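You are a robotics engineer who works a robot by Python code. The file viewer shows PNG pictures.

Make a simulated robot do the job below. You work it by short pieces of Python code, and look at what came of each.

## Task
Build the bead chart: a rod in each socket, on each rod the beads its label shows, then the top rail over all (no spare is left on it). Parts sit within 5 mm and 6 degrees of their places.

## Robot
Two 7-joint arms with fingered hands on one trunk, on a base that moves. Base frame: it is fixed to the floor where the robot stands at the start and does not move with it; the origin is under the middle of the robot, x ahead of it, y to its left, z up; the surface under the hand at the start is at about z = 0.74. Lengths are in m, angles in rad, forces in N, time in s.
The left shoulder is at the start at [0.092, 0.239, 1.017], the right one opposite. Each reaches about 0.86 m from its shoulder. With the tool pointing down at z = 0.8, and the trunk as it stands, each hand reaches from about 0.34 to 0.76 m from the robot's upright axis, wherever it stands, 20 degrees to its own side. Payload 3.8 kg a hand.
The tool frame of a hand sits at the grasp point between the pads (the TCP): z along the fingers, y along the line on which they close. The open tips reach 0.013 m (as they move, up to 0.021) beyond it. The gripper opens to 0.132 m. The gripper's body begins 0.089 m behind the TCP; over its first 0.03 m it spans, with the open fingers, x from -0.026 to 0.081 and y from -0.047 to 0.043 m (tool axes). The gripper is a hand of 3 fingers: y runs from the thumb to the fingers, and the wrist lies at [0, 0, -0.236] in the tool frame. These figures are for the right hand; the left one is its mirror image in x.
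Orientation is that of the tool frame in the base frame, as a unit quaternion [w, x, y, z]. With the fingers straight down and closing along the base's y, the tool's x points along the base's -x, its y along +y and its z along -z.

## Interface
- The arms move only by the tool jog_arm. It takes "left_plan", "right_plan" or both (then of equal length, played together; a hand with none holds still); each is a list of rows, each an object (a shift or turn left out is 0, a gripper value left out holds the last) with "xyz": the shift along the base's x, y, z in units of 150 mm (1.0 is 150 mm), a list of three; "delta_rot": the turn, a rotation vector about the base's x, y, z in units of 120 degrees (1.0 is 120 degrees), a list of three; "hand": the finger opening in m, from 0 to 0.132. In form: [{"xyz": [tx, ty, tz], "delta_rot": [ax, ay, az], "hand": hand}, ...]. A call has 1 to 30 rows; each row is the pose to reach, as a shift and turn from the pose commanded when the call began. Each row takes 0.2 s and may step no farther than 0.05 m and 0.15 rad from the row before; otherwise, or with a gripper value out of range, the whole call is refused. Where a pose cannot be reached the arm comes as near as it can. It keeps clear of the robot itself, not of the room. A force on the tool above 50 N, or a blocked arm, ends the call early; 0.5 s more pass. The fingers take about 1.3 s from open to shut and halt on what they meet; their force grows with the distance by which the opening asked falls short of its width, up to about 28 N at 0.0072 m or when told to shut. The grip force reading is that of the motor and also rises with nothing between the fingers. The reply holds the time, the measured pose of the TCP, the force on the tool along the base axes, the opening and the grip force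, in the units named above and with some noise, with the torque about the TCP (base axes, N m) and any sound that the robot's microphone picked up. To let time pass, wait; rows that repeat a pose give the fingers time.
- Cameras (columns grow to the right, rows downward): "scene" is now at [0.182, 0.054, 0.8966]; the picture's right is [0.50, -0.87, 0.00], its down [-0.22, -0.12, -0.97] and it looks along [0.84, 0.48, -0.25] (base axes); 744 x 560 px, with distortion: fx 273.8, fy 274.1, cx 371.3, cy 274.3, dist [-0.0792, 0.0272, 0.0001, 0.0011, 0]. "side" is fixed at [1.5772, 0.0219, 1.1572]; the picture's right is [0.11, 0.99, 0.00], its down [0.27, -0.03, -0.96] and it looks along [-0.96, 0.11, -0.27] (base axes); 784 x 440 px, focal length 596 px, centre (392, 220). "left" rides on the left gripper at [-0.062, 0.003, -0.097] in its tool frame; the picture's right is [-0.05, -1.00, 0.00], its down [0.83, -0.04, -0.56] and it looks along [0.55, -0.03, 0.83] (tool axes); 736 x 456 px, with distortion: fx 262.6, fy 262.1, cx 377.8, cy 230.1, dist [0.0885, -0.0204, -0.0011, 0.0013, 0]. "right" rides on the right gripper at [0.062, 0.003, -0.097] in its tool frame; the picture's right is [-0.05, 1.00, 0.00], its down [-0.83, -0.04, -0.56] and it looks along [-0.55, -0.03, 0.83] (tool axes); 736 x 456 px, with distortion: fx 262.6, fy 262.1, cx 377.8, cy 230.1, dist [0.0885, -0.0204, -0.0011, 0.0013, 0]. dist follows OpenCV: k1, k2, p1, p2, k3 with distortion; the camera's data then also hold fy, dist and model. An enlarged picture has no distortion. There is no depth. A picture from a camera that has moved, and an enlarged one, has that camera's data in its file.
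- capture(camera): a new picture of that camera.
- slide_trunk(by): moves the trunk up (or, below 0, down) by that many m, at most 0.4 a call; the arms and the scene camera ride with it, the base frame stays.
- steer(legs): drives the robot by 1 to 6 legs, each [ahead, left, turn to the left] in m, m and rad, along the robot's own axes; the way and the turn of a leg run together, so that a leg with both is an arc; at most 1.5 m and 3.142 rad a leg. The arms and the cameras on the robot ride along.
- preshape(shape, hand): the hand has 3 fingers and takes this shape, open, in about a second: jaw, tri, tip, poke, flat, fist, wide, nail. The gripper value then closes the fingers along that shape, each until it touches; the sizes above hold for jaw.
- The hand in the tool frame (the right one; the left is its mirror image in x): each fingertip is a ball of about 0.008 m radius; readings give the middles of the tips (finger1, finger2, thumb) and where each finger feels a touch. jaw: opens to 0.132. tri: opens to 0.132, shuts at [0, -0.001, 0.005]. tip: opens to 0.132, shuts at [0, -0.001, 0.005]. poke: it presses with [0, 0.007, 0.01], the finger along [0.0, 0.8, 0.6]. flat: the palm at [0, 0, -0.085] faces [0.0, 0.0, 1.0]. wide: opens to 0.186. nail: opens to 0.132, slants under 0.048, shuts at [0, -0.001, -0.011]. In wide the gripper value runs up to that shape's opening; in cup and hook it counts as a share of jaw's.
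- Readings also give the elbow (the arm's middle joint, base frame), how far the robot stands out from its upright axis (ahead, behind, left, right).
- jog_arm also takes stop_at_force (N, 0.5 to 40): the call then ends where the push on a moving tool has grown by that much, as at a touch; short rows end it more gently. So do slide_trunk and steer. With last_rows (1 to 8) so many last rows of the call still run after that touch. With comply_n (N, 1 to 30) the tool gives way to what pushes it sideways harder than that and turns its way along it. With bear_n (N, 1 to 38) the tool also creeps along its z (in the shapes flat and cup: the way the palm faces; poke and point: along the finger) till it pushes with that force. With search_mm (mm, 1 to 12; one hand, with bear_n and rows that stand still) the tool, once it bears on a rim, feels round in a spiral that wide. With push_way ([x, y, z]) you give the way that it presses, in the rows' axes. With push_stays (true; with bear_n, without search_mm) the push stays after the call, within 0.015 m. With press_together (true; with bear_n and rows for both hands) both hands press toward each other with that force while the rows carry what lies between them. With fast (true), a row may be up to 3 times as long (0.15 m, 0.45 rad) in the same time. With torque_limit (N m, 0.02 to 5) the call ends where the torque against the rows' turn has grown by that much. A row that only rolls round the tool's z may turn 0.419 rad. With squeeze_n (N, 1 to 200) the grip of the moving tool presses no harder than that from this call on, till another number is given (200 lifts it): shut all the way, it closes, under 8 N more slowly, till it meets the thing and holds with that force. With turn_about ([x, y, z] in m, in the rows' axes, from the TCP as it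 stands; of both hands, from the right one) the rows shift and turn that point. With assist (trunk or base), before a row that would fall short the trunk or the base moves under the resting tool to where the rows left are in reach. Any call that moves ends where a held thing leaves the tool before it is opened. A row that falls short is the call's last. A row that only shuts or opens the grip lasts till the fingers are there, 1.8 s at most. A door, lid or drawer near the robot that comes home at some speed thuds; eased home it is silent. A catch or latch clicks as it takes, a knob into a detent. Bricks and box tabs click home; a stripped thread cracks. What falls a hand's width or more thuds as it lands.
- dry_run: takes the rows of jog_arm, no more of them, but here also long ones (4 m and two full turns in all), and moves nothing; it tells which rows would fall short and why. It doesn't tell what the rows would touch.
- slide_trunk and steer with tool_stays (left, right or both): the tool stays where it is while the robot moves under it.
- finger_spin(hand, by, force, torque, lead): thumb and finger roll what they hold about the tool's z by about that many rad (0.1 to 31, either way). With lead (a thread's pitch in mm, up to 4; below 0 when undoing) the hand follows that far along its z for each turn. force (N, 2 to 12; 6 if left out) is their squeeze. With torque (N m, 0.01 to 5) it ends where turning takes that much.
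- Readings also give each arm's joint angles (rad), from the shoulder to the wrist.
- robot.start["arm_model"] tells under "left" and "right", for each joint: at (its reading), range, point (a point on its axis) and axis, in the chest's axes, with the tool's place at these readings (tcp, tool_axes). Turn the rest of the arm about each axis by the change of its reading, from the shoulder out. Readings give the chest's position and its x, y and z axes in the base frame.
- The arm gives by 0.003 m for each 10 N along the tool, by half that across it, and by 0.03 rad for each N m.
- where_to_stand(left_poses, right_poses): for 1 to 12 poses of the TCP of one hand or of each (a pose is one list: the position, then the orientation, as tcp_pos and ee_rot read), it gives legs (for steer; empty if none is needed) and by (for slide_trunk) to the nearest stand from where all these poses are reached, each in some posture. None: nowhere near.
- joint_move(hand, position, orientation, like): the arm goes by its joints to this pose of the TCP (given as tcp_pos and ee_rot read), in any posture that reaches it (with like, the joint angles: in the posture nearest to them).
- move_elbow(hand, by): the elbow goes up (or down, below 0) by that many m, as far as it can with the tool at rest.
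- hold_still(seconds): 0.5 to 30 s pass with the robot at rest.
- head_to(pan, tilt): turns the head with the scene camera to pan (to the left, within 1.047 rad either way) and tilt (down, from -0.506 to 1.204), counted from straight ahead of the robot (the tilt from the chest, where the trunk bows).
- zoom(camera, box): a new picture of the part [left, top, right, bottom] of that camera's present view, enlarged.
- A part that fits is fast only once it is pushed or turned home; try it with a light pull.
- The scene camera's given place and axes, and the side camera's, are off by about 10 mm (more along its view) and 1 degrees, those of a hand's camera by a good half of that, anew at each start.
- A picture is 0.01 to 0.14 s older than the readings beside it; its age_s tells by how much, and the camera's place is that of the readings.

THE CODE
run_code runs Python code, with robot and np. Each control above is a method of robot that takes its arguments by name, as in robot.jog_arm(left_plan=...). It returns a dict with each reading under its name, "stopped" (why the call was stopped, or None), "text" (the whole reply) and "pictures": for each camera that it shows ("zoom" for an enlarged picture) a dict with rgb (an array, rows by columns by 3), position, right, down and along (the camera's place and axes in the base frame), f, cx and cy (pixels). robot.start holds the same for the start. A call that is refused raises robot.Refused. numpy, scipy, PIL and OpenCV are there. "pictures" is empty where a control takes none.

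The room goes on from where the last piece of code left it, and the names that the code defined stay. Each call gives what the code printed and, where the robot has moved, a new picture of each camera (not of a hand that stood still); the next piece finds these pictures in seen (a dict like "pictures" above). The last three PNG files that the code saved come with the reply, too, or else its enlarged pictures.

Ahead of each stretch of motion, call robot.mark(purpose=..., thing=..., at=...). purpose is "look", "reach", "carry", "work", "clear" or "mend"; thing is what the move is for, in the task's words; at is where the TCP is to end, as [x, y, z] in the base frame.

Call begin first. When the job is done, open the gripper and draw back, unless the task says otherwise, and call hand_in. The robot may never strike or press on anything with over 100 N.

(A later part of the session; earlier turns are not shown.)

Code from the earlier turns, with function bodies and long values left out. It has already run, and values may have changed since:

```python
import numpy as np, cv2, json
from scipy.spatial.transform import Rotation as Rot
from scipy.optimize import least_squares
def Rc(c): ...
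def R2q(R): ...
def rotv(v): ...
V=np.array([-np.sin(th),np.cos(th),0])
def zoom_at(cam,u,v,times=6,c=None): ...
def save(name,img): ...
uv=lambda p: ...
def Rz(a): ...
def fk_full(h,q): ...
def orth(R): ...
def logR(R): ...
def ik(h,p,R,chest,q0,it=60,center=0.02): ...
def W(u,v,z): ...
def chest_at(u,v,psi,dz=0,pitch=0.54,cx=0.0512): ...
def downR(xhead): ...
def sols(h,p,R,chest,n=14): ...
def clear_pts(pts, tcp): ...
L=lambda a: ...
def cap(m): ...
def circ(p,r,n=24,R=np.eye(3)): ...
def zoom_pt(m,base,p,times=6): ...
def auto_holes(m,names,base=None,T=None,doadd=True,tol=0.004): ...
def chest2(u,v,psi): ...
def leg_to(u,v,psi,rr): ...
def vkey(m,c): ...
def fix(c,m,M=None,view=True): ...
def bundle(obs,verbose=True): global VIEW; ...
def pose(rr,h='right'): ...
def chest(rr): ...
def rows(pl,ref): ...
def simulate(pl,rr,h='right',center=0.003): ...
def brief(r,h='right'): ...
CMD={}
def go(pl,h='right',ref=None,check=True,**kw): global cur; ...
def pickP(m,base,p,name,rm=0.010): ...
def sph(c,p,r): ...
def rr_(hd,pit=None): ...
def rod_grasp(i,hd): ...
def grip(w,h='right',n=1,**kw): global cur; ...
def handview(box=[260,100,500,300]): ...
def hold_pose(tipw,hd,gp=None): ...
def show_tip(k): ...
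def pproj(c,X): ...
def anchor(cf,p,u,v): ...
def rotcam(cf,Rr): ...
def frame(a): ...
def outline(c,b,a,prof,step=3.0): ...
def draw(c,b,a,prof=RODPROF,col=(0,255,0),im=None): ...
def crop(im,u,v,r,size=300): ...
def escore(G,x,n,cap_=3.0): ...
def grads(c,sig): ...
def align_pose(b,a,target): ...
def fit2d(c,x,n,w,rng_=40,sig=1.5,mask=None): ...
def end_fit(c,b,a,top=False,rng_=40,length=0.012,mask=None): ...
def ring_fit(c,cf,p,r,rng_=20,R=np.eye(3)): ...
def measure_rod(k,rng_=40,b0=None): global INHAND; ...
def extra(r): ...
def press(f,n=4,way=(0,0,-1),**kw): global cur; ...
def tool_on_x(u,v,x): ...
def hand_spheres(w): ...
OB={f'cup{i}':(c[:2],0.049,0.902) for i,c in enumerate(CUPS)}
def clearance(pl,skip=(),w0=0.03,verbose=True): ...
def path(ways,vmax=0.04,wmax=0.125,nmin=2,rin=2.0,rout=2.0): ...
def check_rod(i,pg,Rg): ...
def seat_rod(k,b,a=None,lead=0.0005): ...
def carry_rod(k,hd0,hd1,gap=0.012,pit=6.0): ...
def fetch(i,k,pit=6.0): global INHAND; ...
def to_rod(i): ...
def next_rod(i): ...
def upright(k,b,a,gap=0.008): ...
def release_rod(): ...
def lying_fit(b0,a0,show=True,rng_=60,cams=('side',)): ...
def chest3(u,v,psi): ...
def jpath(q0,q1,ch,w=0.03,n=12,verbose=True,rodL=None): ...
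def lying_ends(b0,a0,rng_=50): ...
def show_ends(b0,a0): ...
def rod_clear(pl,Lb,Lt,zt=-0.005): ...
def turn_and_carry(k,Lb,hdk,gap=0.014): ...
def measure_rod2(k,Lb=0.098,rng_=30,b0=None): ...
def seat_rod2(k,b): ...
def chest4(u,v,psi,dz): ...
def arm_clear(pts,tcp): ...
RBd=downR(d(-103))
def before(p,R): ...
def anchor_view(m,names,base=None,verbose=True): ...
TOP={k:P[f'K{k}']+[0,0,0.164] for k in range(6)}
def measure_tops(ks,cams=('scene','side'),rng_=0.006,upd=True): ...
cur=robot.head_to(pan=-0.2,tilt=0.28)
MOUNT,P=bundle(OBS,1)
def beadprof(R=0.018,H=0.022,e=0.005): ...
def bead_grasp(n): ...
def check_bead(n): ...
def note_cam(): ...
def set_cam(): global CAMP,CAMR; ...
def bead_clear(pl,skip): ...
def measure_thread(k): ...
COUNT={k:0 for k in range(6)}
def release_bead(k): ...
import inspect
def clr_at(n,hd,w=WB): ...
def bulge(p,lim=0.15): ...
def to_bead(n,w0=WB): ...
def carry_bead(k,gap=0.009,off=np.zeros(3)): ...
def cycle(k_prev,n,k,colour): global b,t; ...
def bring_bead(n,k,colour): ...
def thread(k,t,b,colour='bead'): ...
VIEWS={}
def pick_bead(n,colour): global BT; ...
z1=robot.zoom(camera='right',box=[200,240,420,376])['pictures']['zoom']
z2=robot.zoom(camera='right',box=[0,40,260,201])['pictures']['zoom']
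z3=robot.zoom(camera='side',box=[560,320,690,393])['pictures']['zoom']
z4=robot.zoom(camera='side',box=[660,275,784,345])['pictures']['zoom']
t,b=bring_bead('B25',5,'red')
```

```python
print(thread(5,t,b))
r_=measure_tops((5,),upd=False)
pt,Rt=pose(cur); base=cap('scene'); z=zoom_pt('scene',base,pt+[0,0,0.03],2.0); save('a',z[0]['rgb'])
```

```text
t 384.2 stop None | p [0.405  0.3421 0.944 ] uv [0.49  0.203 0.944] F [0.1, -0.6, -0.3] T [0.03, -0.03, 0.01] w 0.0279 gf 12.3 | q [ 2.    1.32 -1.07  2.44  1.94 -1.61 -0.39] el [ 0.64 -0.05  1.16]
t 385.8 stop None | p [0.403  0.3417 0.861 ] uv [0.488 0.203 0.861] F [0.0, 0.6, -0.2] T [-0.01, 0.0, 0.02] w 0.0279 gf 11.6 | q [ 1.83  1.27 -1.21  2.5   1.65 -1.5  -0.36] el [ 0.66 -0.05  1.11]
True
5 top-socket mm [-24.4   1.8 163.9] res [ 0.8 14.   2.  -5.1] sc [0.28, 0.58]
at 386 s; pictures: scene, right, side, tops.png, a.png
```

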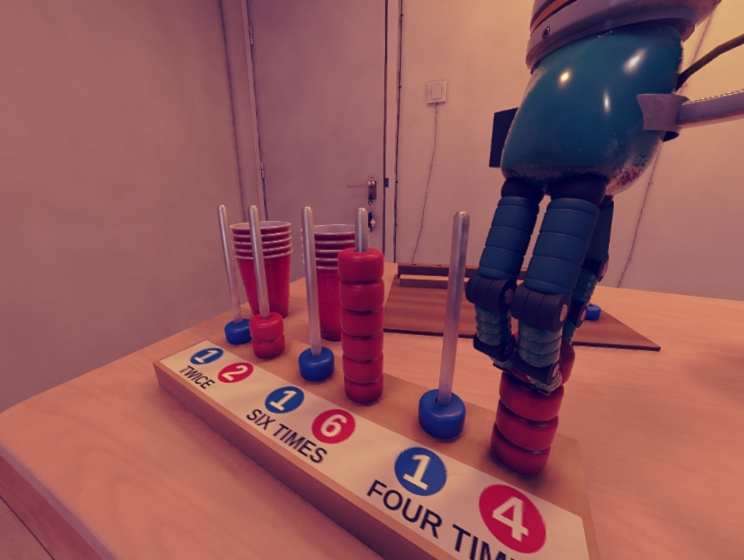

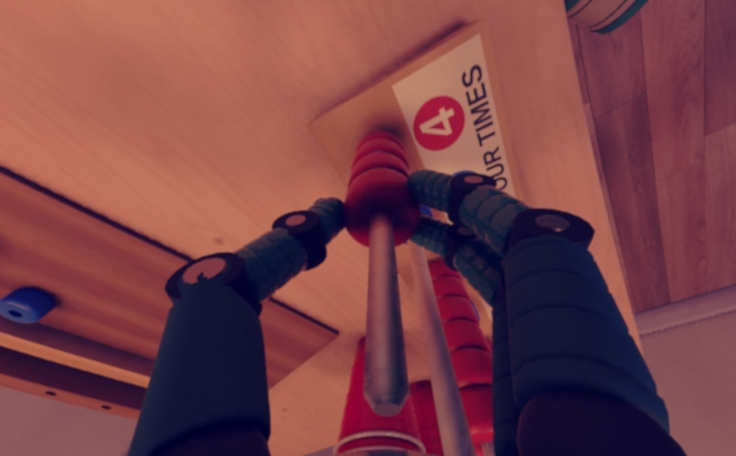

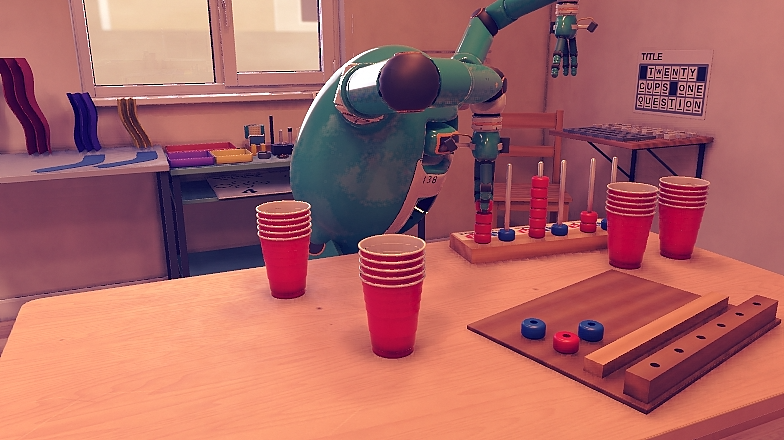

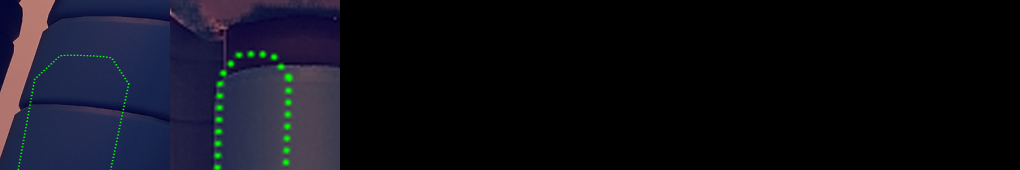

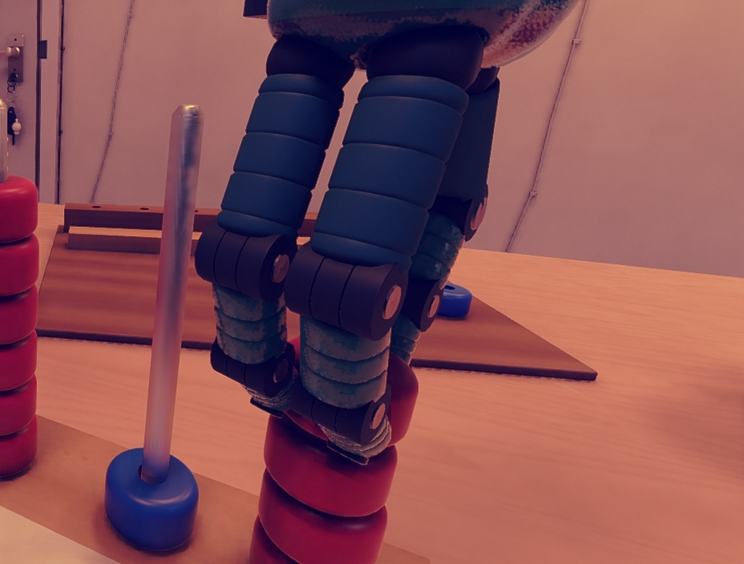

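```python
release_bead(5)
r_=measure_tops(range(6),upd=False); print(COUNT)
```

```text
t 388.2 stop None | p [0.4039 0.3418 0.9707] uv [0.489 0.203 0.971] F [0.2, 0.8, -0.2] T [0.01, 0.01, 0.0] w 0.0492 gf 0.0 | q [ 2.04  1.32 -1.03  2.4   2.01 -1.66 -0.4 ] el [ 0.64 -0.05  1.17]
    []
0 top-socket mm [ -0.1  -0.2 163.8] res [-0.  -0.1 -0.   0.1] sc [0.61, 0.73]
1 top-socket mm [ -0.5  -0.1 163.8] res [ 0.   0.   0.  -0.1] sc [0.55, 0.68]
2 top-socket mm [  0.3  -0.2 163.8] res [-0.  -0.1 -0.   0.1] sc [0.49, 0.66]
3 top-socket mm [ -0.    0.2 163.9] res [-0.  -0.1 -0.   0.1] sc [0.52, 0.78]
4 top-socket mm [ -0.6  -0.2 163.8] res [ 0.1  0.2  0.1 -0.3] sc [0.67, 0.61]
5 top-socket mm [ -0.1   0.2 163.7] res [ 0.2  0.4  0.3 -0.5] sc [0.51, 0.61]
{0: 1, 1: 2, 2: 1, 3: 6, 4: 1, 5: 4}
at 388 s; pictures: scene, right, side, tops.png
```

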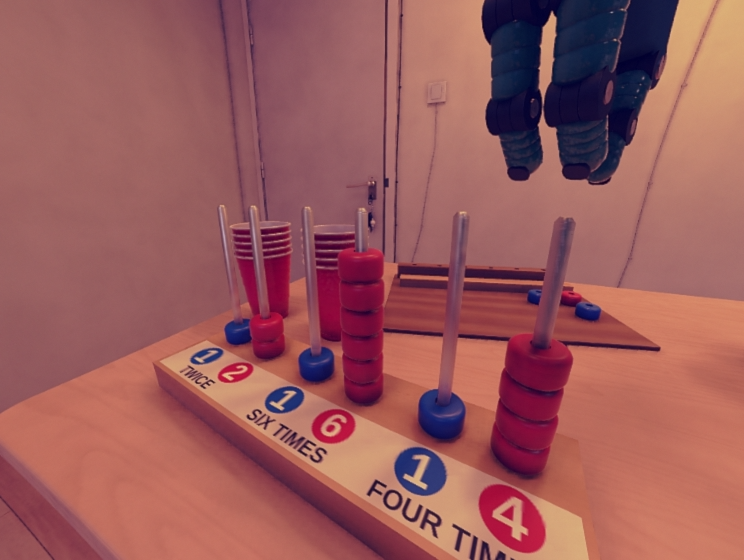

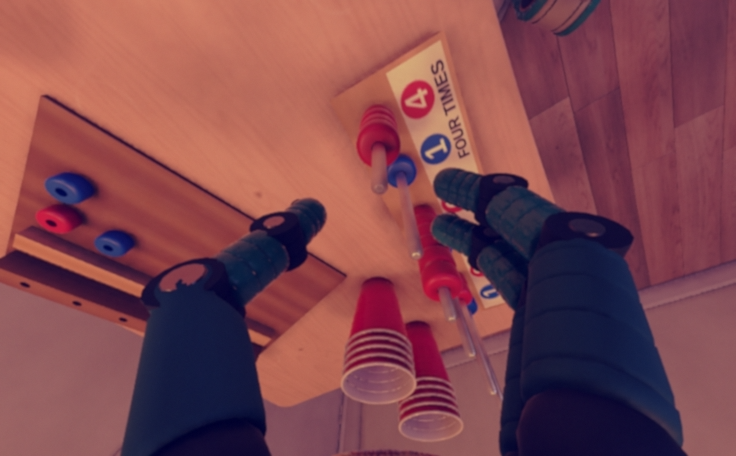

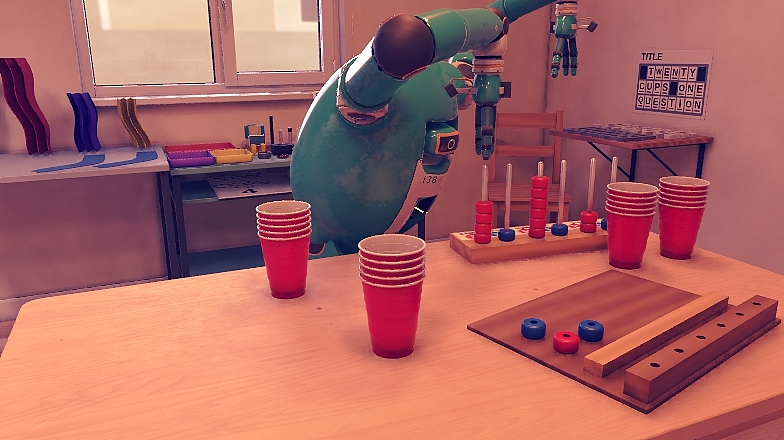

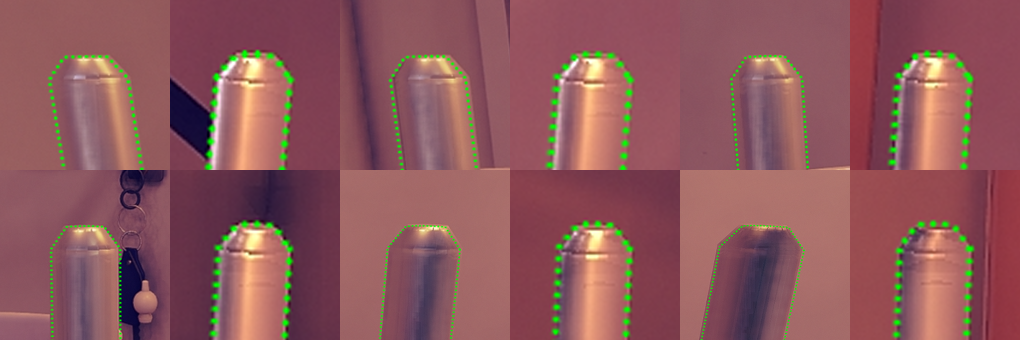

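```python
for k in range(6): TOP[k]=r_[k]
def handcam(c,ps):
    pt,Rt=ps; cf=dict(c); cf['position']=pt+Rt@CAMP; cf['right'],cf['down'],cf['along']=(Rt@CAMR).T; return cf
z1,z2,ps=VIEWS['b25z']
h1=handcam(z1,ps); sR=fix(VIEWS['sideR'],'side'); sL=fix(VIEWS['sideL'],'side')
print('fix vs rebuilt',np.round(Rc(fix(z1,'right',view=False))-Rc(h1),3),fix(z1,'right',view=False)['position']-h1['position'])
def corner(x,i,j,k):  # i: +1 right end, j: +1 far side, k: 0 top, 1 bottom
    c=np.r_[x[0],x[1],x[2]]; a=np.array([np.cos(x[3]),np.sin(x[3]),0]); n=np.array([-a[1],a[0],0])
    return c+a*i*x[4]/2+n*j*x[5]/2-[0,0,k*x[6]]
obs=[(h1,(-1,-1,0),523,219),(h1,(-1,1,0),423,298),(h1,(-1,-1,1),529,131),(sR,(1,-1,0),148,222),(sR,(1,1,0),261,272),(sR,(1,-1,1),141,303),(sR,(1,1,1),254,353),(sL,(-1,1,0),439,135),(sL,(-1,-1,0),329,103),(sL,(-1,1,1),429,204)]
def res(x):
    r=[]
    for c,ijk,u,v in obs:
        X=corner(x,*ijk); s=c['f']/((X-c['position'])@c['along']); r+=list((pproj(c,X)[0]-[u,v])/s/0.0005)
    return np.r_[r,(x[2]-x[6]-0.749)/0.0005]
s=least_squares(res,[0.808,0.513,0.769,np.radians(-58.2),0.36,0.028,0.02],x_scale=0.001); print(s.x.round(4),np.degrees(s.x[3]),s.fun.round(1)); RAIL=s.x.copy()
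print([np.round(np.linalg.norm(P[f'K{k+1}']-P[f'K{k}']),4) for k in range(5)], np.degrees(np.arctan2(*(P['K5']-P['K0'])[[1,0]])))
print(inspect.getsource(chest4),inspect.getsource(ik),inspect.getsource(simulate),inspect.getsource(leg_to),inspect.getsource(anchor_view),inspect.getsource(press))
```

```text
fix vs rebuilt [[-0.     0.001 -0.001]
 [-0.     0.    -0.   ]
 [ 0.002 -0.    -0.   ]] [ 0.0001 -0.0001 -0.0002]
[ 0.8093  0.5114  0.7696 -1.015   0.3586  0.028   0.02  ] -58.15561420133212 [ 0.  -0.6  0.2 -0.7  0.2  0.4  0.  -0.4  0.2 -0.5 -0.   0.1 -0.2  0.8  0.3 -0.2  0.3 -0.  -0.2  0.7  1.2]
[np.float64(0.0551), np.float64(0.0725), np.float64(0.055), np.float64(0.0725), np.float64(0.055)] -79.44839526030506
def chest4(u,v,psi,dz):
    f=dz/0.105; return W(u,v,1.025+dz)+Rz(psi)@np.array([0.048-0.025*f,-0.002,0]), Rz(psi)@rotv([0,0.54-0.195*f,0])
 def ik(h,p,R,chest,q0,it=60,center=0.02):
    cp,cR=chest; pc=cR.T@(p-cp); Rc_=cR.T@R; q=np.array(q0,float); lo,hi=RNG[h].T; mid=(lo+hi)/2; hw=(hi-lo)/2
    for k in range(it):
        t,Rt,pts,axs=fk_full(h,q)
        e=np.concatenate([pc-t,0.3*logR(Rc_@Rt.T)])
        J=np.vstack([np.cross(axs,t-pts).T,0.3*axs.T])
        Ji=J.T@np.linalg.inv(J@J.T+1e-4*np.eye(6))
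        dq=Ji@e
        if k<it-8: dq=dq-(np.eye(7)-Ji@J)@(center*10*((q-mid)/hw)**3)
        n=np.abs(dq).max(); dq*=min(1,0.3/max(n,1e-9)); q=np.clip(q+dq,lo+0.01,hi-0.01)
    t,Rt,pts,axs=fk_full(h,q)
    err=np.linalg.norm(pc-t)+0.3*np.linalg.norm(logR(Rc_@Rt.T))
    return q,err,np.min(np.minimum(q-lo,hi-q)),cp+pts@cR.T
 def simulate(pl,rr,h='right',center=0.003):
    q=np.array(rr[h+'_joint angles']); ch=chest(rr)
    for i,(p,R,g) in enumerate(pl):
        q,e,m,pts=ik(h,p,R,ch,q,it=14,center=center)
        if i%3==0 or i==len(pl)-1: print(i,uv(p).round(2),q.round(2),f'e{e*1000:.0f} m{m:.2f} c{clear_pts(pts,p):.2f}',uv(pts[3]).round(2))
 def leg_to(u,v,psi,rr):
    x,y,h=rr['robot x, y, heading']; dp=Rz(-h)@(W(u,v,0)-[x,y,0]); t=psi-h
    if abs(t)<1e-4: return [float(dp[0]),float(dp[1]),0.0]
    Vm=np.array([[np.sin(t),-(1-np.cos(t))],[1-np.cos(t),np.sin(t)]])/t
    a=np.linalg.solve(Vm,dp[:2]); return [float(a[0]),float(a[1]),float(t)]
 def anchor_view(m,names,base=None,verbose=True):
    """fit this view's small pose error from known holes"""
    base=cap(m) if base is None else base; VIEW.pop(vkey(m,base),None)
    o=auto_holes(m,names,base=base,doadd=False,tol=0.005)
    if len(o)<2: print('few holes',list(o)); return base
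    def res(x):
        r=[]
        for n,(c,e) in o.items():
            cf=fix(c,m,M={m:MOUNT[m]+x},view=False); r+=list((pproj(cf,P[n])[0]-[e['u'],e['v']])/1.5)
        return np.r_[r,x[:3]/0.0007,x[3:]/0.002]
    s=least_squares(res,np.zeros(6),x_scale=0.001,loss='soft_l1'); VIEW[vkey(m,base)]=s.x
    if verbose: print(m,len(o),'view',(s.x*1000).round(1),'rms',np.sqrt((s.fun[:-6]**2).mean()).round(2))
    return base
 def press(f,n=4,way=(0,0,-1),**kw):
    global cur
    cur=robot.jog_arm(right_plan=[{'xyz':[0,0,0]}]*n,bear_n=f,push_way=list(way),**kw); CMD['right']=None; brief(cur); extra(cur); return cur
at 388 s; pictures: none, as the robot has not moved
```

```python
obs=[(sR,(1,-1,0),396,304),(sR,(1,1,0),544,367),(sL,(-1,-1,0),612,123),(sL,(-1,1,0),751,162),(sL,(-1,1,1),731,279),(h1,(-1,-1,1),377,316)]
s=least_squares(res,[0.86,0.54,0.785,np.radians(-58.2),0.36,0.04,0.036],x_scale=0.001); print(s.x.round(4),np.degrees(s.x[3]),s.fun.round(1)); RACK=s.x.copy()
a=np.array([np.cos(RAIL[3]),np.sin(RAIL[3])]); n=np.array([-a[1],a[0]])
print('rack centre rel',(RACK[:2]-RAIL[:2])@a,(RACK[:2]-RAIL[:2])@n,'near face from rail centre',(RACK[:2]-RAIL[:2])@n-RACK[5]/2)
save('a',cap('left')['rgb'])
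c=cap('scene'); print(uv(np.array(c['position'])),c['position'])
print(robot.where_to_stand(right_poses=[list(RAIL[:2])+[0.765]+list(np.roll(Rot.from_matrix(downR(RAIL[3])).as_quat(),1)), [0.376,0.494,0.96]+list(np.roll(Rot.from_matrix(downR(np.radians(-79.45))).as_quat(),1))])['text'])
print(abs(downR(np.radians(-103))-RBd).max())
```

```text
[ 0.8655  0.5462  0.7816 -1.0143  0.3794  0.0317  0.0319] -58.11553537448262 [-0.  -0.2  0.   0.2  0.5  0.3  0.1 -0.2 -0.4  0.6  0.4 -0.7  1.3]
rack centre rel 0.00011257627722210575 0.06608136463844677 near face from rail centre 0.0502380391164767
[0.3075 0.2418 0.949 ] [0.2194 0.3238 0.949 ]
legs: [[0.15, 0.0, 0.0]]
by: 0.0
0.0
at 388 s; pictures: scene, side, a.png
```

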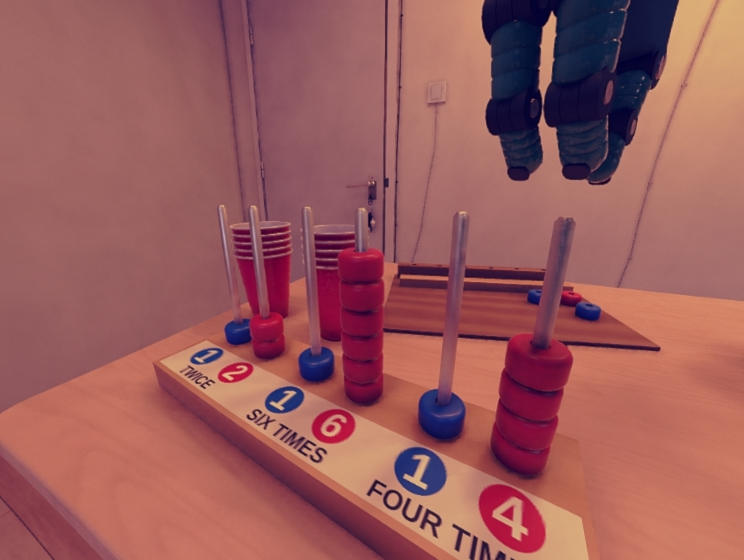

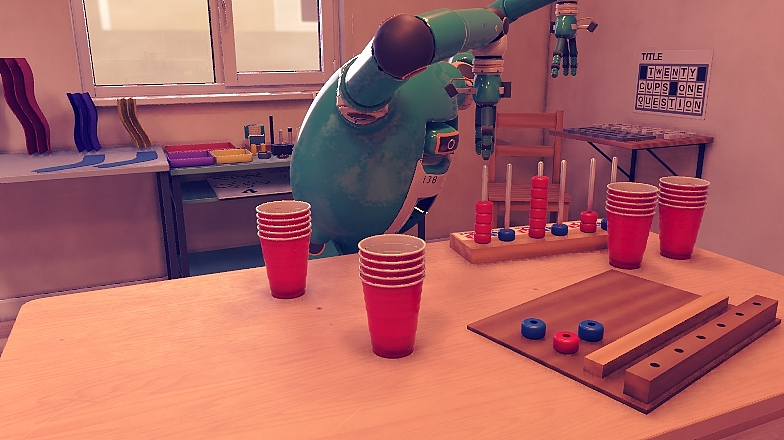

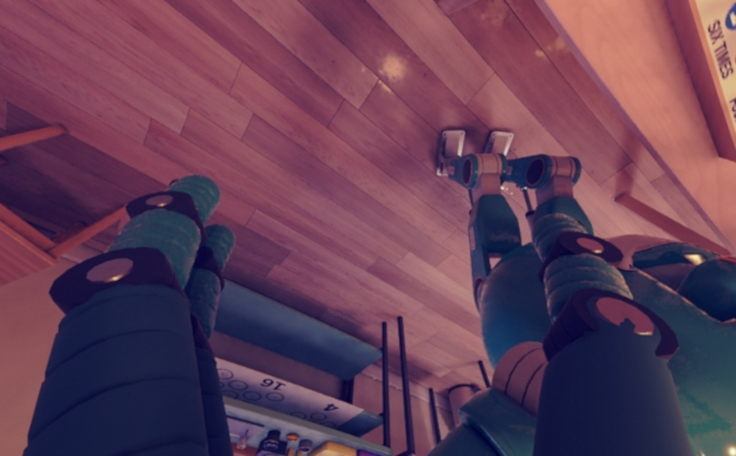

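```python
RR=downR(RAIL[3]); RP=downR(np.arctan2(*(P['K5']-P['K0'])[[1,0]]))
pc,Rcm=CMD['right']; ur=uv(np.r_[RAIL[:2],0]); print(ur)
DV=0.13
pe=W(ur[0]-0.015,ur[1]-DV,0.875)
pl=path([(pc,Rcm,0.05),(W(0.68,0.165,0.962),rotv(logR(RR@Rcm.T)*0.45)@Rcm,0.045),(pe,RR,0.040)],vmax=0.044,rin=2,rout=3)
print(clearance(pl)); simulate(pl,cur,center=0.001)
# check the new stand by the model first
x,y,h=cur['robot x, y, heading']; u0=uv(np.array([x,y,0])); print(u0,h)
cp,cR=chest(cur); ch2=(cp+V*DV if len(V)==3 else cp+np.r_[V,0]*DV,cR)
q=np.array(cur['right_joint angles'])
for nm,p,R in (('pre',pe+W(0,DV,0),RR),('grasp',np.r_[RAIL[:2],0.7645],RR),('lift',W(0.90,0.25,0.92),RR),('mid',W(0.72,0.30,0.99),RP),('place',np.array([0.3746,0.494,0.97]),RP),('home',np.array([0.3746,0.494,0.935]),RP)):
    q,e,m,pts=ik('right',p,R,ch2,q,it=40,center=0.001); print(nm,q.round(2),round(e,4),round(m,2),uv(pts[3]).round(2),round(arm_clear(pts,p),3))
print(leg_to(u0[0],u0[1]+DV,h,cur))
```

```text
[0.9265 0.2412 0.    ]
clear [('K5', (0.0149, 1)), ('K4', (0.0304, 1)), ('B20', (0.0908, 12)), ('B21', (0.0909, 12))]
0.0149
0 [0.5  0.2  0.97] [ 2.02  1.34 -1.03  2.39  2.   -1.66 -0.46] e0 m0.12 c0.20 [ 0.64 -0.06  1.16]
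3 [0.62 0.18 0.97] [ 1.88  1.52 -1.02  2.13  1.89 -1.71 -1.13] e0 m0.30 c0.18 [ 0.63 -0.12  1.15]
6 [0.74 0.15 0.95] [ 1.79  1.52 -1.06  1.74  1.77 -1.72 -1.78] e0 m0.29 c0.17 [ 0.63 -0.12  1.14]
9 [0.86 0.12 0.91] [ 1.74  1.38 -1.11  1.24  1.64 -1.66 -2.4 ] e0 m0.34 c0.17 [ 0.65 -0.09  1.11]
12 [0.91 0.11 0.88] [ 1.75  1.24 -1.14  0.87  1.58 -1.63 -2.75] e0 m0.26 c0.16 [ 0.66 -0.04  1.09]
[0.129  0.1451 0.    ] 0.914
pre [ 1.75  1.24 -1.14  0.87  1.58 -1.63 -2.75] 0.0 0.26 [0.66 0.09 1.09] 0.112
grasp [ 1.61  1.08 -1.14  0.65  1.56 -1.44 -2.86] 0.0 0.14 [0.66 0.12 1.04] 0.081
lift [ 1.82  1.26 -1.11  0.92  1.57 -1.72 -2.7 ] 0.0 0.29 [0.65 0.08 1.11] 0.12
mid [ 1.87  1.47 -1.01  1.75  1.8  -1.82 -1.65] 0.0 0.19 [0.63 0.02 1.15] 0.142
place [ 2.    1.25 -1.01  2.3   1.96 -1.71 -0.85] 0.0 0.21 [0.65 0.1  1.15] 0.132
home [ 1.94  1.25 -1.06  2.34  1.86 -1.65 -0.84] 0.0 0.17 [0.65 0.1  1.14] 0.128
[0.0739472732592555, 0.1069195995948405, 0.0]
at 388 s; pictures: none, as the robot has not moved
```

```python
sh=W(0,DV,0)
test=[(pe,RR,0.04),(np.r_[RAIL[:2],0.7645]-sh,RR,0.04),(W(0.90,0.25,0.92)-sh,RR,0.04),(W(0.72,0.30,0.99)-sh,RP,0.04),(np.array([0.3746,0.494,0.97])-sh,RP,0.04),(np.array([0.3746,0.494,0.935])-sh,RP,0.04)]
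txt=robot.dry_run(right_plan=rows(test,CMD['right']))['text']; print(txt)
assert 'every row is in reach' in txt
robot.mark(purpose='reach',thing='top rail',at=L(np.r_[RAIL[:2],0.7645]))
go(pl)
cur=robot.steer(legs=[leg_to(u0[0],u0[1]+DV,h,cur)]); CMD['right']=None; brief(cur); extra(cur); print(cur['robot x, y, heading'])
```

```text
every row is in reach
right fingertips at the last pose, as now bent (base frame): [[0.386, 0.352, 0.931], [0.38, 0.375, 0.931], [0.448, 0.376, 0.932]]
t 391.3 stop None | p [0.8347 0.3818 0.8766] uv [0.911 0.11  0.877] F [0.1, 0.0, -0.1] T [0.0, 0.02, -0.01] w 0.0406 gf 0.1 | q [ 1.76  1.24 -1.15  0.86  1.59 -1.62 -2.76] el [ 0.65 -0.04  1.1 ]
t 392.7 stop None | p [0.7948 0.5082 0.876 ] uv [0.912 0.242 0.876] F [0.0, 0.2, 0.4] T [-0.03, 0.01, -0.01] w 0.0406 gf 0.1 | q [ 1.76  1.24 -1.15  0.86  1.59 -1.62 -2.75] el [0.66 0.09 1.1 ]
    []
[0.0408, 0.2998, 0.915]
at 393 s; pictures: scene, right, left, side
```

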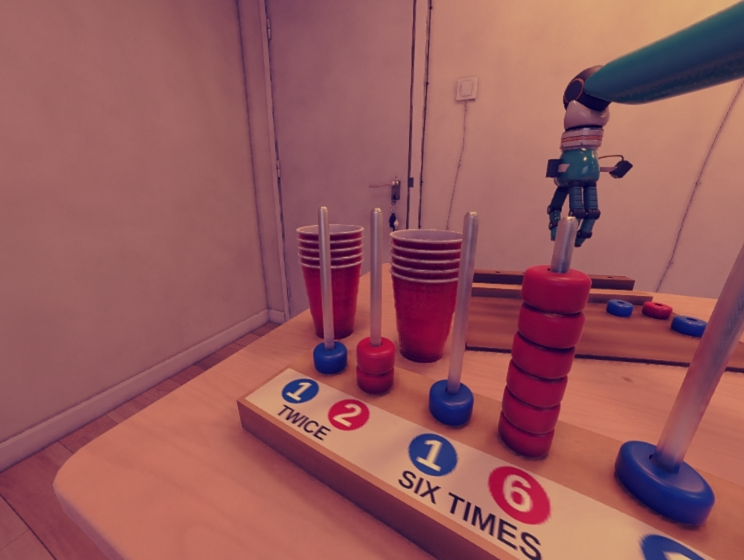

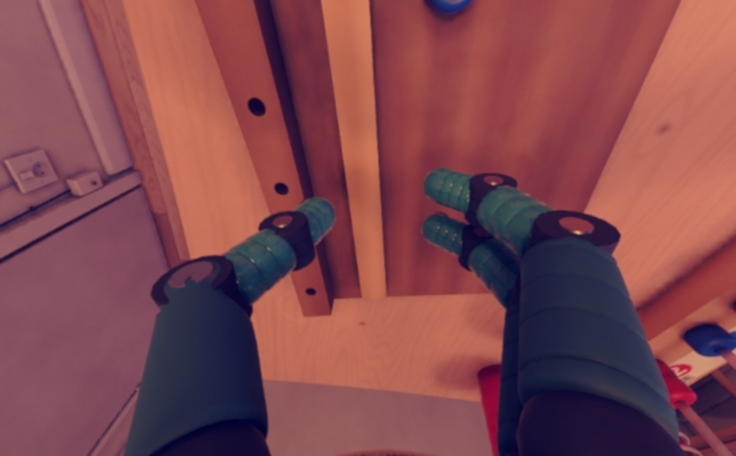

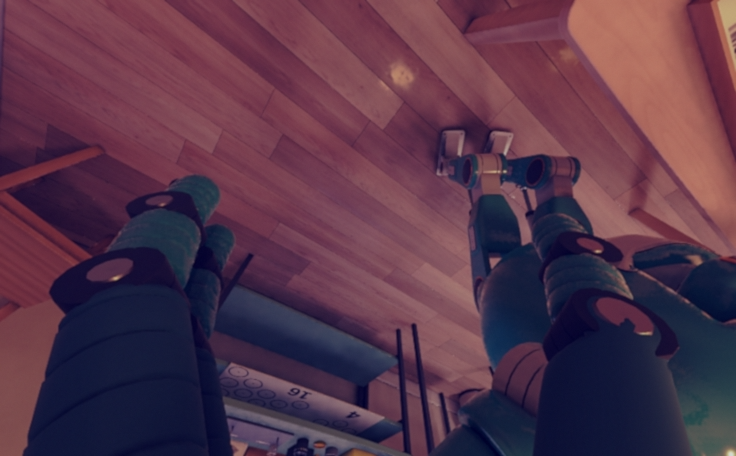

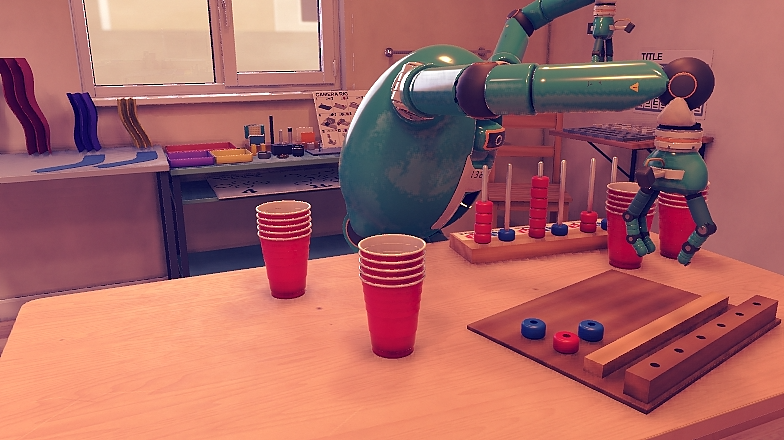

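```python
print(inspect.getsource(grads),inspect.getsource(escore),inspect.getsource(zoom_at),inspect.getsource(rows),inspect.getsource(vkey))
RL,RW,RH=0.3586,0.028,0.020
def rail_edges(c0,R):   # c0 centre of box, R columns: along, across, up
    E=[]; h=np.array([RL,RW,RH])/2
    for ax in range(3):
        o=[i for i in range(3) if i!=ax]
        for s1 in (-1,1):
            for s2 in (-1,1):
                a=np.zeros(3); a[o[0]]=s1*h[o[0]]; a[o[1]]=s2*h[o[1]]; b=a.copy(); a[ax]=-h[ax]; b[ax]=h[ax]
                n1=np.zeros(3); n1[o[0]]=s1; n2=np.zeros(3); n2[o[1]]=s2; E.append((a,b,n1,n2))
    return E
def rail_pts(cf,c0,R,step=0.002):
    out=[]; o=R.T@(cf['position']-c0); H_,W_=cf['rgb'].shape[:2]
    for a,b,n1,n2 in rail_edges(c0,R):
        v1=(o-a)@n1>0; v2=(o-a)@n2>0
        if not(v1 or v2): continue
        Ln=np.linalg.norm(b-a); n=max(int(Ln/step),6)
        for s in (np.arange(n)+0.5)/n:
            x=a+(b-a)*s; X=c0+R@x
            if (X-cf['position'])@cf['along']<0.02: continue
            p=pproj(cf,X)[0]
            if 4<p[0]<W_-4 and 4<p[1]<H_-4: out.append((x,(b-a)/Ln,v1!=v2))
    return out
def draw_rail(cf,c0,R,im=None,col=(0,255,0),step=0.002):
    im=cf['rgb'].copy() if im is None else im
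    for x,_,_ in rail_pts(cf,c0,R,step):
        p_=pproj(cf,c0+R@x)[0]; cv2.circle(im,(int(p_[0]*16),int(p_[1]*16)),12,col,-1,cv2.LINE_AA,4)
    return im
c0=np.r_[RAIL[:2],RAIL[2]-0.01]; R0=Rz(RAIL[3])
ps=pose(cur); base=cap('right')
za=robot.zoom(camera='right',box=[250,0,480,142])['pictures']['zoom']; zb=robot.zoom(camera='right',box=[290,215,450,314])['pictures']['zoom']
save('a',np.hstack([draw_rail(handcam(z,ps),c0,R0,step=0.004) for z in (za,zb)]))
```

```text
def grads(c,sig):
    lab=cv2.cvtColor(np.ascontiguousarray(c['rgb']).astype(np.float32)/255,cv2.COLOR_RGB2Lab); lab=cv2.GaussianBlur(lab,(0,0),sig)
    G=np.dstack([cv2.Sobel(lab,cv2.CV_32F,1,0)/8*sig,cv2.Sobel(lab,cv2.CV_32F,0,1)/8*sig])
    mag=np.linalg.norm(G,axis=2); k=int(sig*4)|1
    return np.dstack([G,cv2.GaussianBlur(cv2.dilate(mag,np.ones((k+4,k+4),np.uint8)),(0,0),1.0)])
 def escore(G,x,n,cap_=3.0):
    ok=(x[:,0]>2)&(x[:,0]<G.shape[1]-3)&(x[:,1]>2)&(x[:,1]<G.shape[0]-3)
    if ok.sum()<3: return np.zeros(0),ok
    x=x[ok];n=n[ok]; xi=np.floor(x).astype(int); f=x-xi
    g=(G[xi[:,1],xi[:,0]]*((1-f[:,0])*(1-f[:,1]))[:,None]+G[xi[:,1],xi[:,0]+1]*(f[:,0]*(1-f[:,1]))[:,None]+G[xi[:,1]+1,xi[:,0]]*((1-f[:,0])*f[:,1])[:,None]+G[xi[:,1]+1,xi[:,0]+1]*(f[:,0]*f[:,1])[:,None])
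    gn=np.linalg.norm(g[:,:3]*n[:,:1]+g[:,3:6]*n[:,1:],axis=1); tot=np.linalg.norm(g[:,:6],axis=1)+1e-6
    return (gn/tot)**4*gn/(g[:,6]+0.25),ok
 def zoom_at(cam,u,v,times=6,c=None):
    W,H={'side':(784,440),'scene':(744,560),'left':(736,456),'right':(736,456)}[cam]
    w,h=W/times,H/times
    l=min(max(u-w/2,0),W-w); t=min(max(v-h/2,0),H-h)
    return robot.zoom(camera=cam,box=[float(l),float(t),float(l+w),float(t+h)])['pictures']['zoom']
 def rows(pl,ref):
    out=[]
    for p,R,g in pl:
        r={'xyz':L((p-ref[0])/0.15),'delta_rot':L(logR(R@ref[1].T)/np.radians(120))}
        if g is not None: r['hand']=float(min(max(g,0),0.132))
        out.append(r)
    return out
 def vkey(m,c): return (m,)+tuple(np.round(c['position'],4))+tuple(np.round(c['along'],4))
at 393 s; pictures: a.png
```

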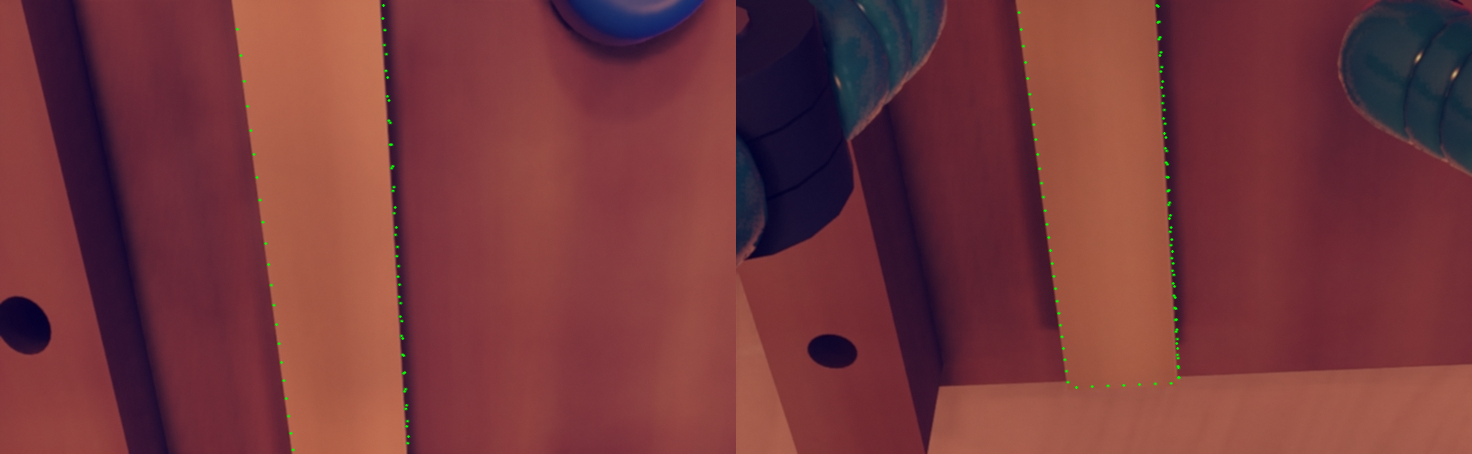

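```python
CMD['right']=(np.array([0.7951,0.5081,0.875]),Rz(0.0005)@RR)
pc,Rcm=CMD['right']; pg=np.r_[RAIL[:2],0.7655]+RR@[0,0.0012,0]
pl=path([(pc,Rcm,0.04),(pg+[0,0,0.045],RR,0.04),(pg,RR,0.04)],vmax=0.03,rin=2,rout=4)
robot.mark(purpose='reach',thing='top rail',at=L(pg)); go(pl); extra(cur); print(pg)
ps=pose(cur); print('rail centre in tool',(ps[1].T@(c0-ps[0])*1000).round(1),'yaw',np.degrees(logR(ps[1]@RR.T)).round(2))
za=robot.zoom(camera='right',box=[200,60,560,283])['pictures']['zoom']
save('a',draw_rail(handcam(za,ps),c0,R0,step=0.004))
```

```text
t 394.5 stop None | p [0.8093 0.5092 0.7657] uv [0.926 0.239 0.766] F [-1.0, 0.1, -0.6] T [-0.02, -0.01, -0.01] w 0.0406 gf 0.0 | q [ 1.6   1.09 -1.13  0.65  1.56 -1.44 -2.87] el [0.66 0.12 1.04]
    []
[0.8083 0.5108 0.7655]
rail centre in tool [-1.9 -1.2  6.1] yaw [0.06 0.1  0.  ]
at 395 s; pictures: scene, right, side, a.png
```

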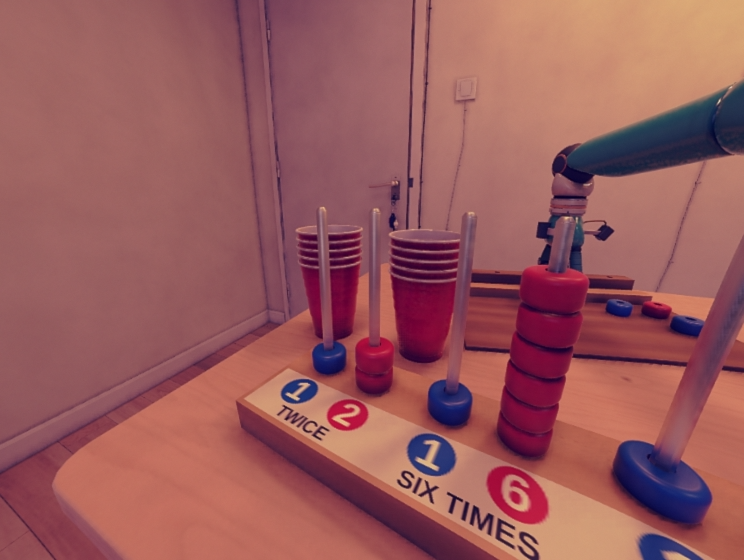

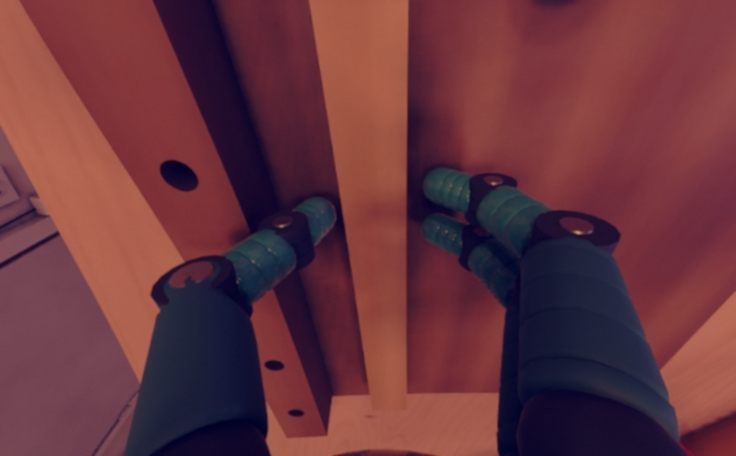

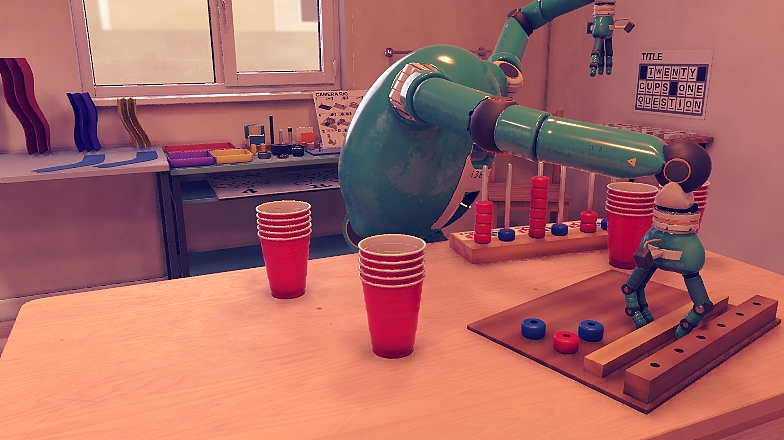

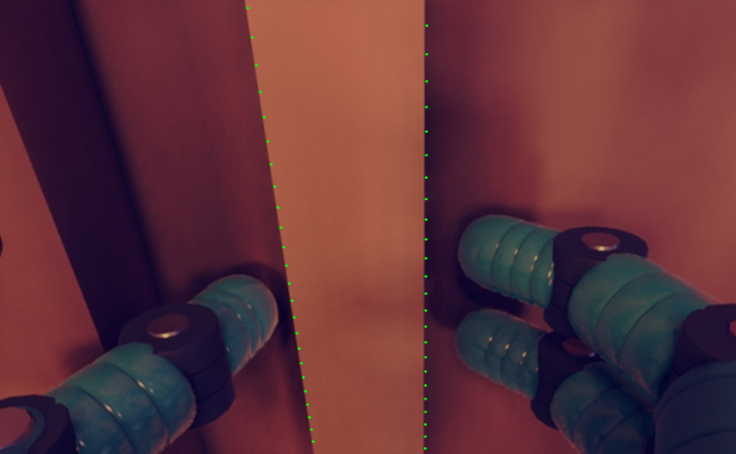

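```python
grip(0.0,squeeze_n=22)
ps=pose(cur)
za=robot.zoom(camera='right',box=[200,0,560,223])['pictures']['zoom']; zb=robot.zoom(camera='right',box=[290,320,490,444])['pictures']['zoom']
save('a',np.hstack([draw_rail(handcam(z,ps),c0,R0,step=0.004) for z in (za,zb)]))
```

```text
t 396.0 stop None | p [0.8097 0.5087 0.7659] uv [0.926 0.238 0.766] F [-0.4, 0.5, 0.2] T [-0.01, 0.0, -0.01] w 0.0239 gf 22.2 | q [ 1.6   1.09 -1.13  0.65  1.56 -1.44 -2.86] el [0.66 0.12 1.04]
   tips [[0.0128, 0.0185, 0.0047], [-0.0131, 0.0191, 0.005], [0.0, -0.0196, 0.004]] ['right_touch: [[0.0118, 0.0138, 0.0045], [-0.0112, 0.0135, 0.005], [0.0002, -0.0137, 0.0046]]']
at 396 s; pictures: scene, right, side, a.png
```

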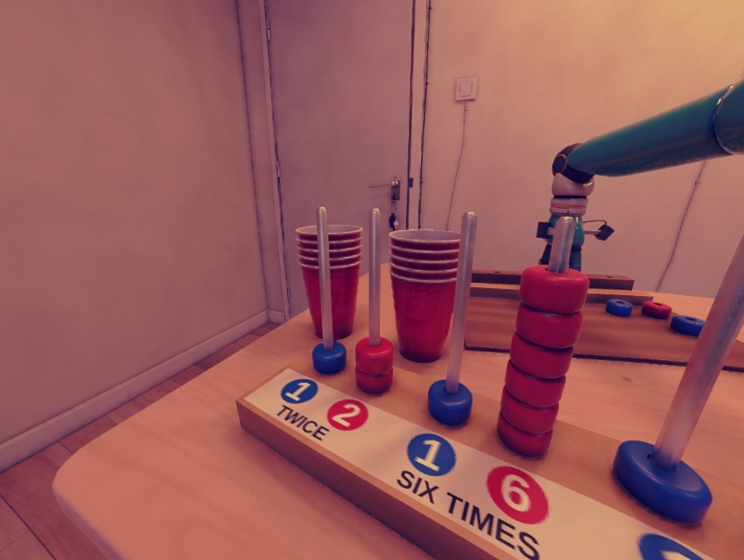

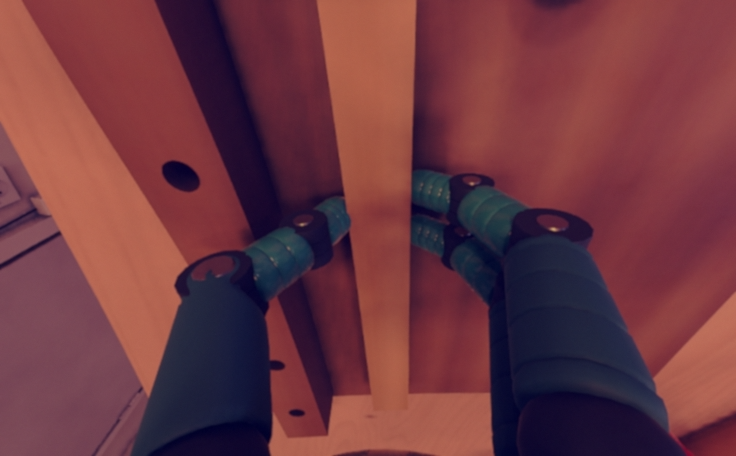

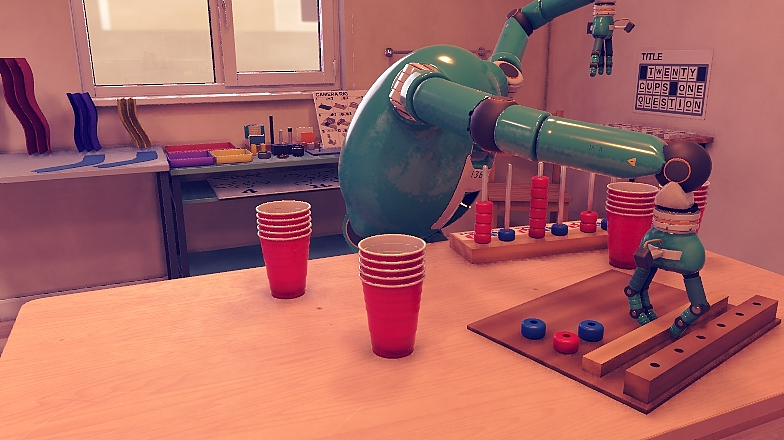

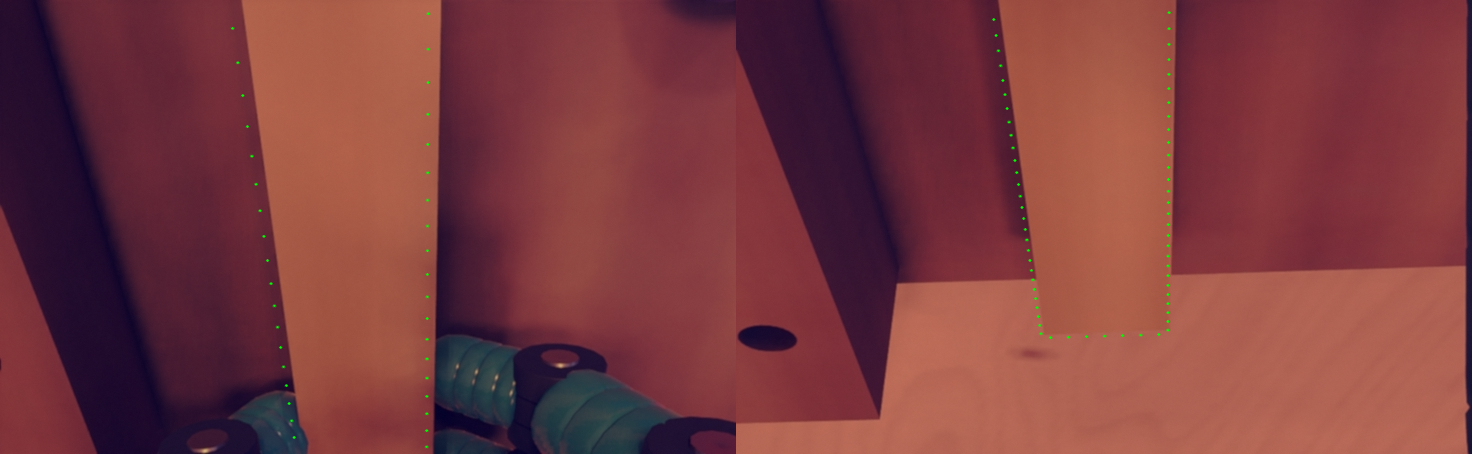

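```python
robot.mark(purpose='look',thing='rods of the bead chart',at=L(pose(cur)[0]))
cur=robot.head_to(pan=-0.59,tilt=0.28); brief(cur); print(cur['head pan, tilt']); c=cap('scene'); print(uv(np.array(c['position'])))
RB=np.array([-0.0023,0.0008,0.0062])   # rail's box centre in the tool frame
KC=np.r_[np.mean([P[f'K{k}'][:2] for k in range(6)],axis=0),0.9389]
pc,Rcm=CMD['right']; gap=0.022
pe=KC+[0,0,gap+0.010]-RP@RB; dv=(pe-pc)*[1,1,0]; Rf=lambda f:rotv(logR(RP@Rcm.T)*f)@Rcm
ways=[(pc,Rcm,None),(pc+[0,0,0.04],Rcm,None),(np.r_[(pc+dv*0.10)[:2],0.905],Rf(0.1),None),(np.r_[(pc+dv*0.42)[:2],0.985],Rf(0.5),None),(np.r_[(pc+dv*0.93)[:2],0.992],Rf(0.98),None),(pe,RP,None)]
pl=path(ways,vmax=0.036,wmax=0.06,rin=3,rout=4)
def rail_clear(pl):
    best={}
    X=np.array([[x,y,0.010] for x in np.linspace(-0.18,0.18,37) for y in (-0.014,0.014)])+RB
    for j in range(1,len(pl)):
        for f in (0.25,0.5,0.75,1):
            p=pl[j-1][0]+(pl[j][0]-pl[j-1][0])*f; Y=p+X@pl[j][1].T
            for n,(xy,r,zt_) in OB.items():
                dd=np.hypot(np.maximum(np.linalg.norm(Y[:,:2]-xy,axis=1)-r,0),np.maximum(Y[:,2]-zt_,0)).min()
                if n not in best or dd<best[n][0]: best[n]=(round(float(dd),4),j)
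    print(sorted(best.items(),key=lambda kv:kv[1][0])[:12])
rail_clear(pl); clearance(pl,w0=0.025); simulate(pl,cur,center=0.001); print(len(pl),robot.dry_run(right_plan=rows(pl,CMD['right']))['text'])
for p,R,g in pl: print(uv(p).round(3))
```

```text
t 397.3 stop None | p [0.8097 0.5088 0.766 ] uv [0.926 0.239 0.766] F [0.4, -0.1, 0.5] T [0.0, 0.01, 0.0] w 0.0238 gf 21.3 | q [ 1.6   1.09 -1.13  0.65  1.56 -1.44 -2.86] el [0.66 0.12 1.04]
[-0.59, 0.281]
[0.3165 0.3315 0.95  ]
[('K5', (0.0213, 19)), ('K4', (0.0216, 19)), ('K1', (0.0223, 19)), ('K2', (0.0223, 19)), ('K3', (0.0223, 19)), ('K0', (0.0226, 19)), ('B20', (0.0303, 1)), ('B21', (0.0304, 1)), ('cup2', (0.069, 11)), ('cup3', (0.0789, 15)), ('B10', (0.0882, 1)), ('cup1', (0.1845, 7))]
clear [('K3', (0.0286, 19)), ('K2', (0.0299, 19)), ('B21', (0.055, 0)), ('K4', (0.0773, 18))]
0 [0.93 0.24 0.77] [ 1.61  1.09 -1.13  0.68  1.56 -1.45 -2.85] e0 m0.15 c0.08 [0.66 0.11 1.04]
3 [0.92 0.24 0.85] [ 1.7   1.2  -1.11  0.83  1.56 -1.59 -2.75] e0 m0.25 c0.16 [0.66 0.09 1.08]
6 [0.86 0.26 0.93] [ 1.77  1.36 -1.06  1.21  1.62 -1.74 -2.44] e0 m0.27 c0.22 [0.65 0.05 1.12]
9 [0.77 0.28 0.98] [ 1.83  1.46 -1.01  1.58  1.74 -1.82 -2.03] e0 m0.19 c0.21 [0.64 0.03 1.14]
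12 [0.67 0.31 0.99] [ 1.87  1.48 -0.98  1.92  1.85 -1.8  -1.58] e0 m0.20 c0.19 [0.63 0.02 1.15]
15 [0.57 0.34 0.99] [ 1.96  1.38 -0.98  2.17  1.96 -1.77 -1.13] e0 m0.24 c0.19 [0.64 0.06 1.16]
18 [0.51 0.35 0.98] [ 2.02  1.27 -1.01  2.29  1.98 -1.72 -0.87] e0 m0.22 c0.19 [0.65 0.09 1.16]
19 [0.51 0.35 0.98] [ 2.02  1.26 -1.01  2.3   1.98 -1.71 -0.86] e0 m0.22 c0.19 [0.65 0.1  1.16]
20 every row is in reach
right fingertips at the last pose, as now bent (base frame): [[0.36, 0.475, 0.974], [0.356, 0.499, 0.974], [0.396, 0.494, 0.975]]
[0.925 0.241 0.771]
[0.925 0.241 0.788]
[0.924 0.241 0.817]
[0.915 0.244 0.85 ]
[0.9   0.248 0.881]
[0.881 0.253 0.909]
[0.857 0.26  0.933]
[0.83  0.267 0.953]
[0.801 0.275 0.97 ]
[0.77  0.283 0.982]
[0.737 0.292 0.986]
[0.703 0.301 0.988]
[0.67  0.31  0.989]
[0.637 0.319 0.99 ]
[0.604 0.328 0.991]
[0.57  0.337 0.992]
[0.541 0.345 0.992]
[0.522 0.351 0.986]
[0.511 0.353 0.979]
[0.508 0.354 0.977]
at 397 s; pictures: scene, side
```

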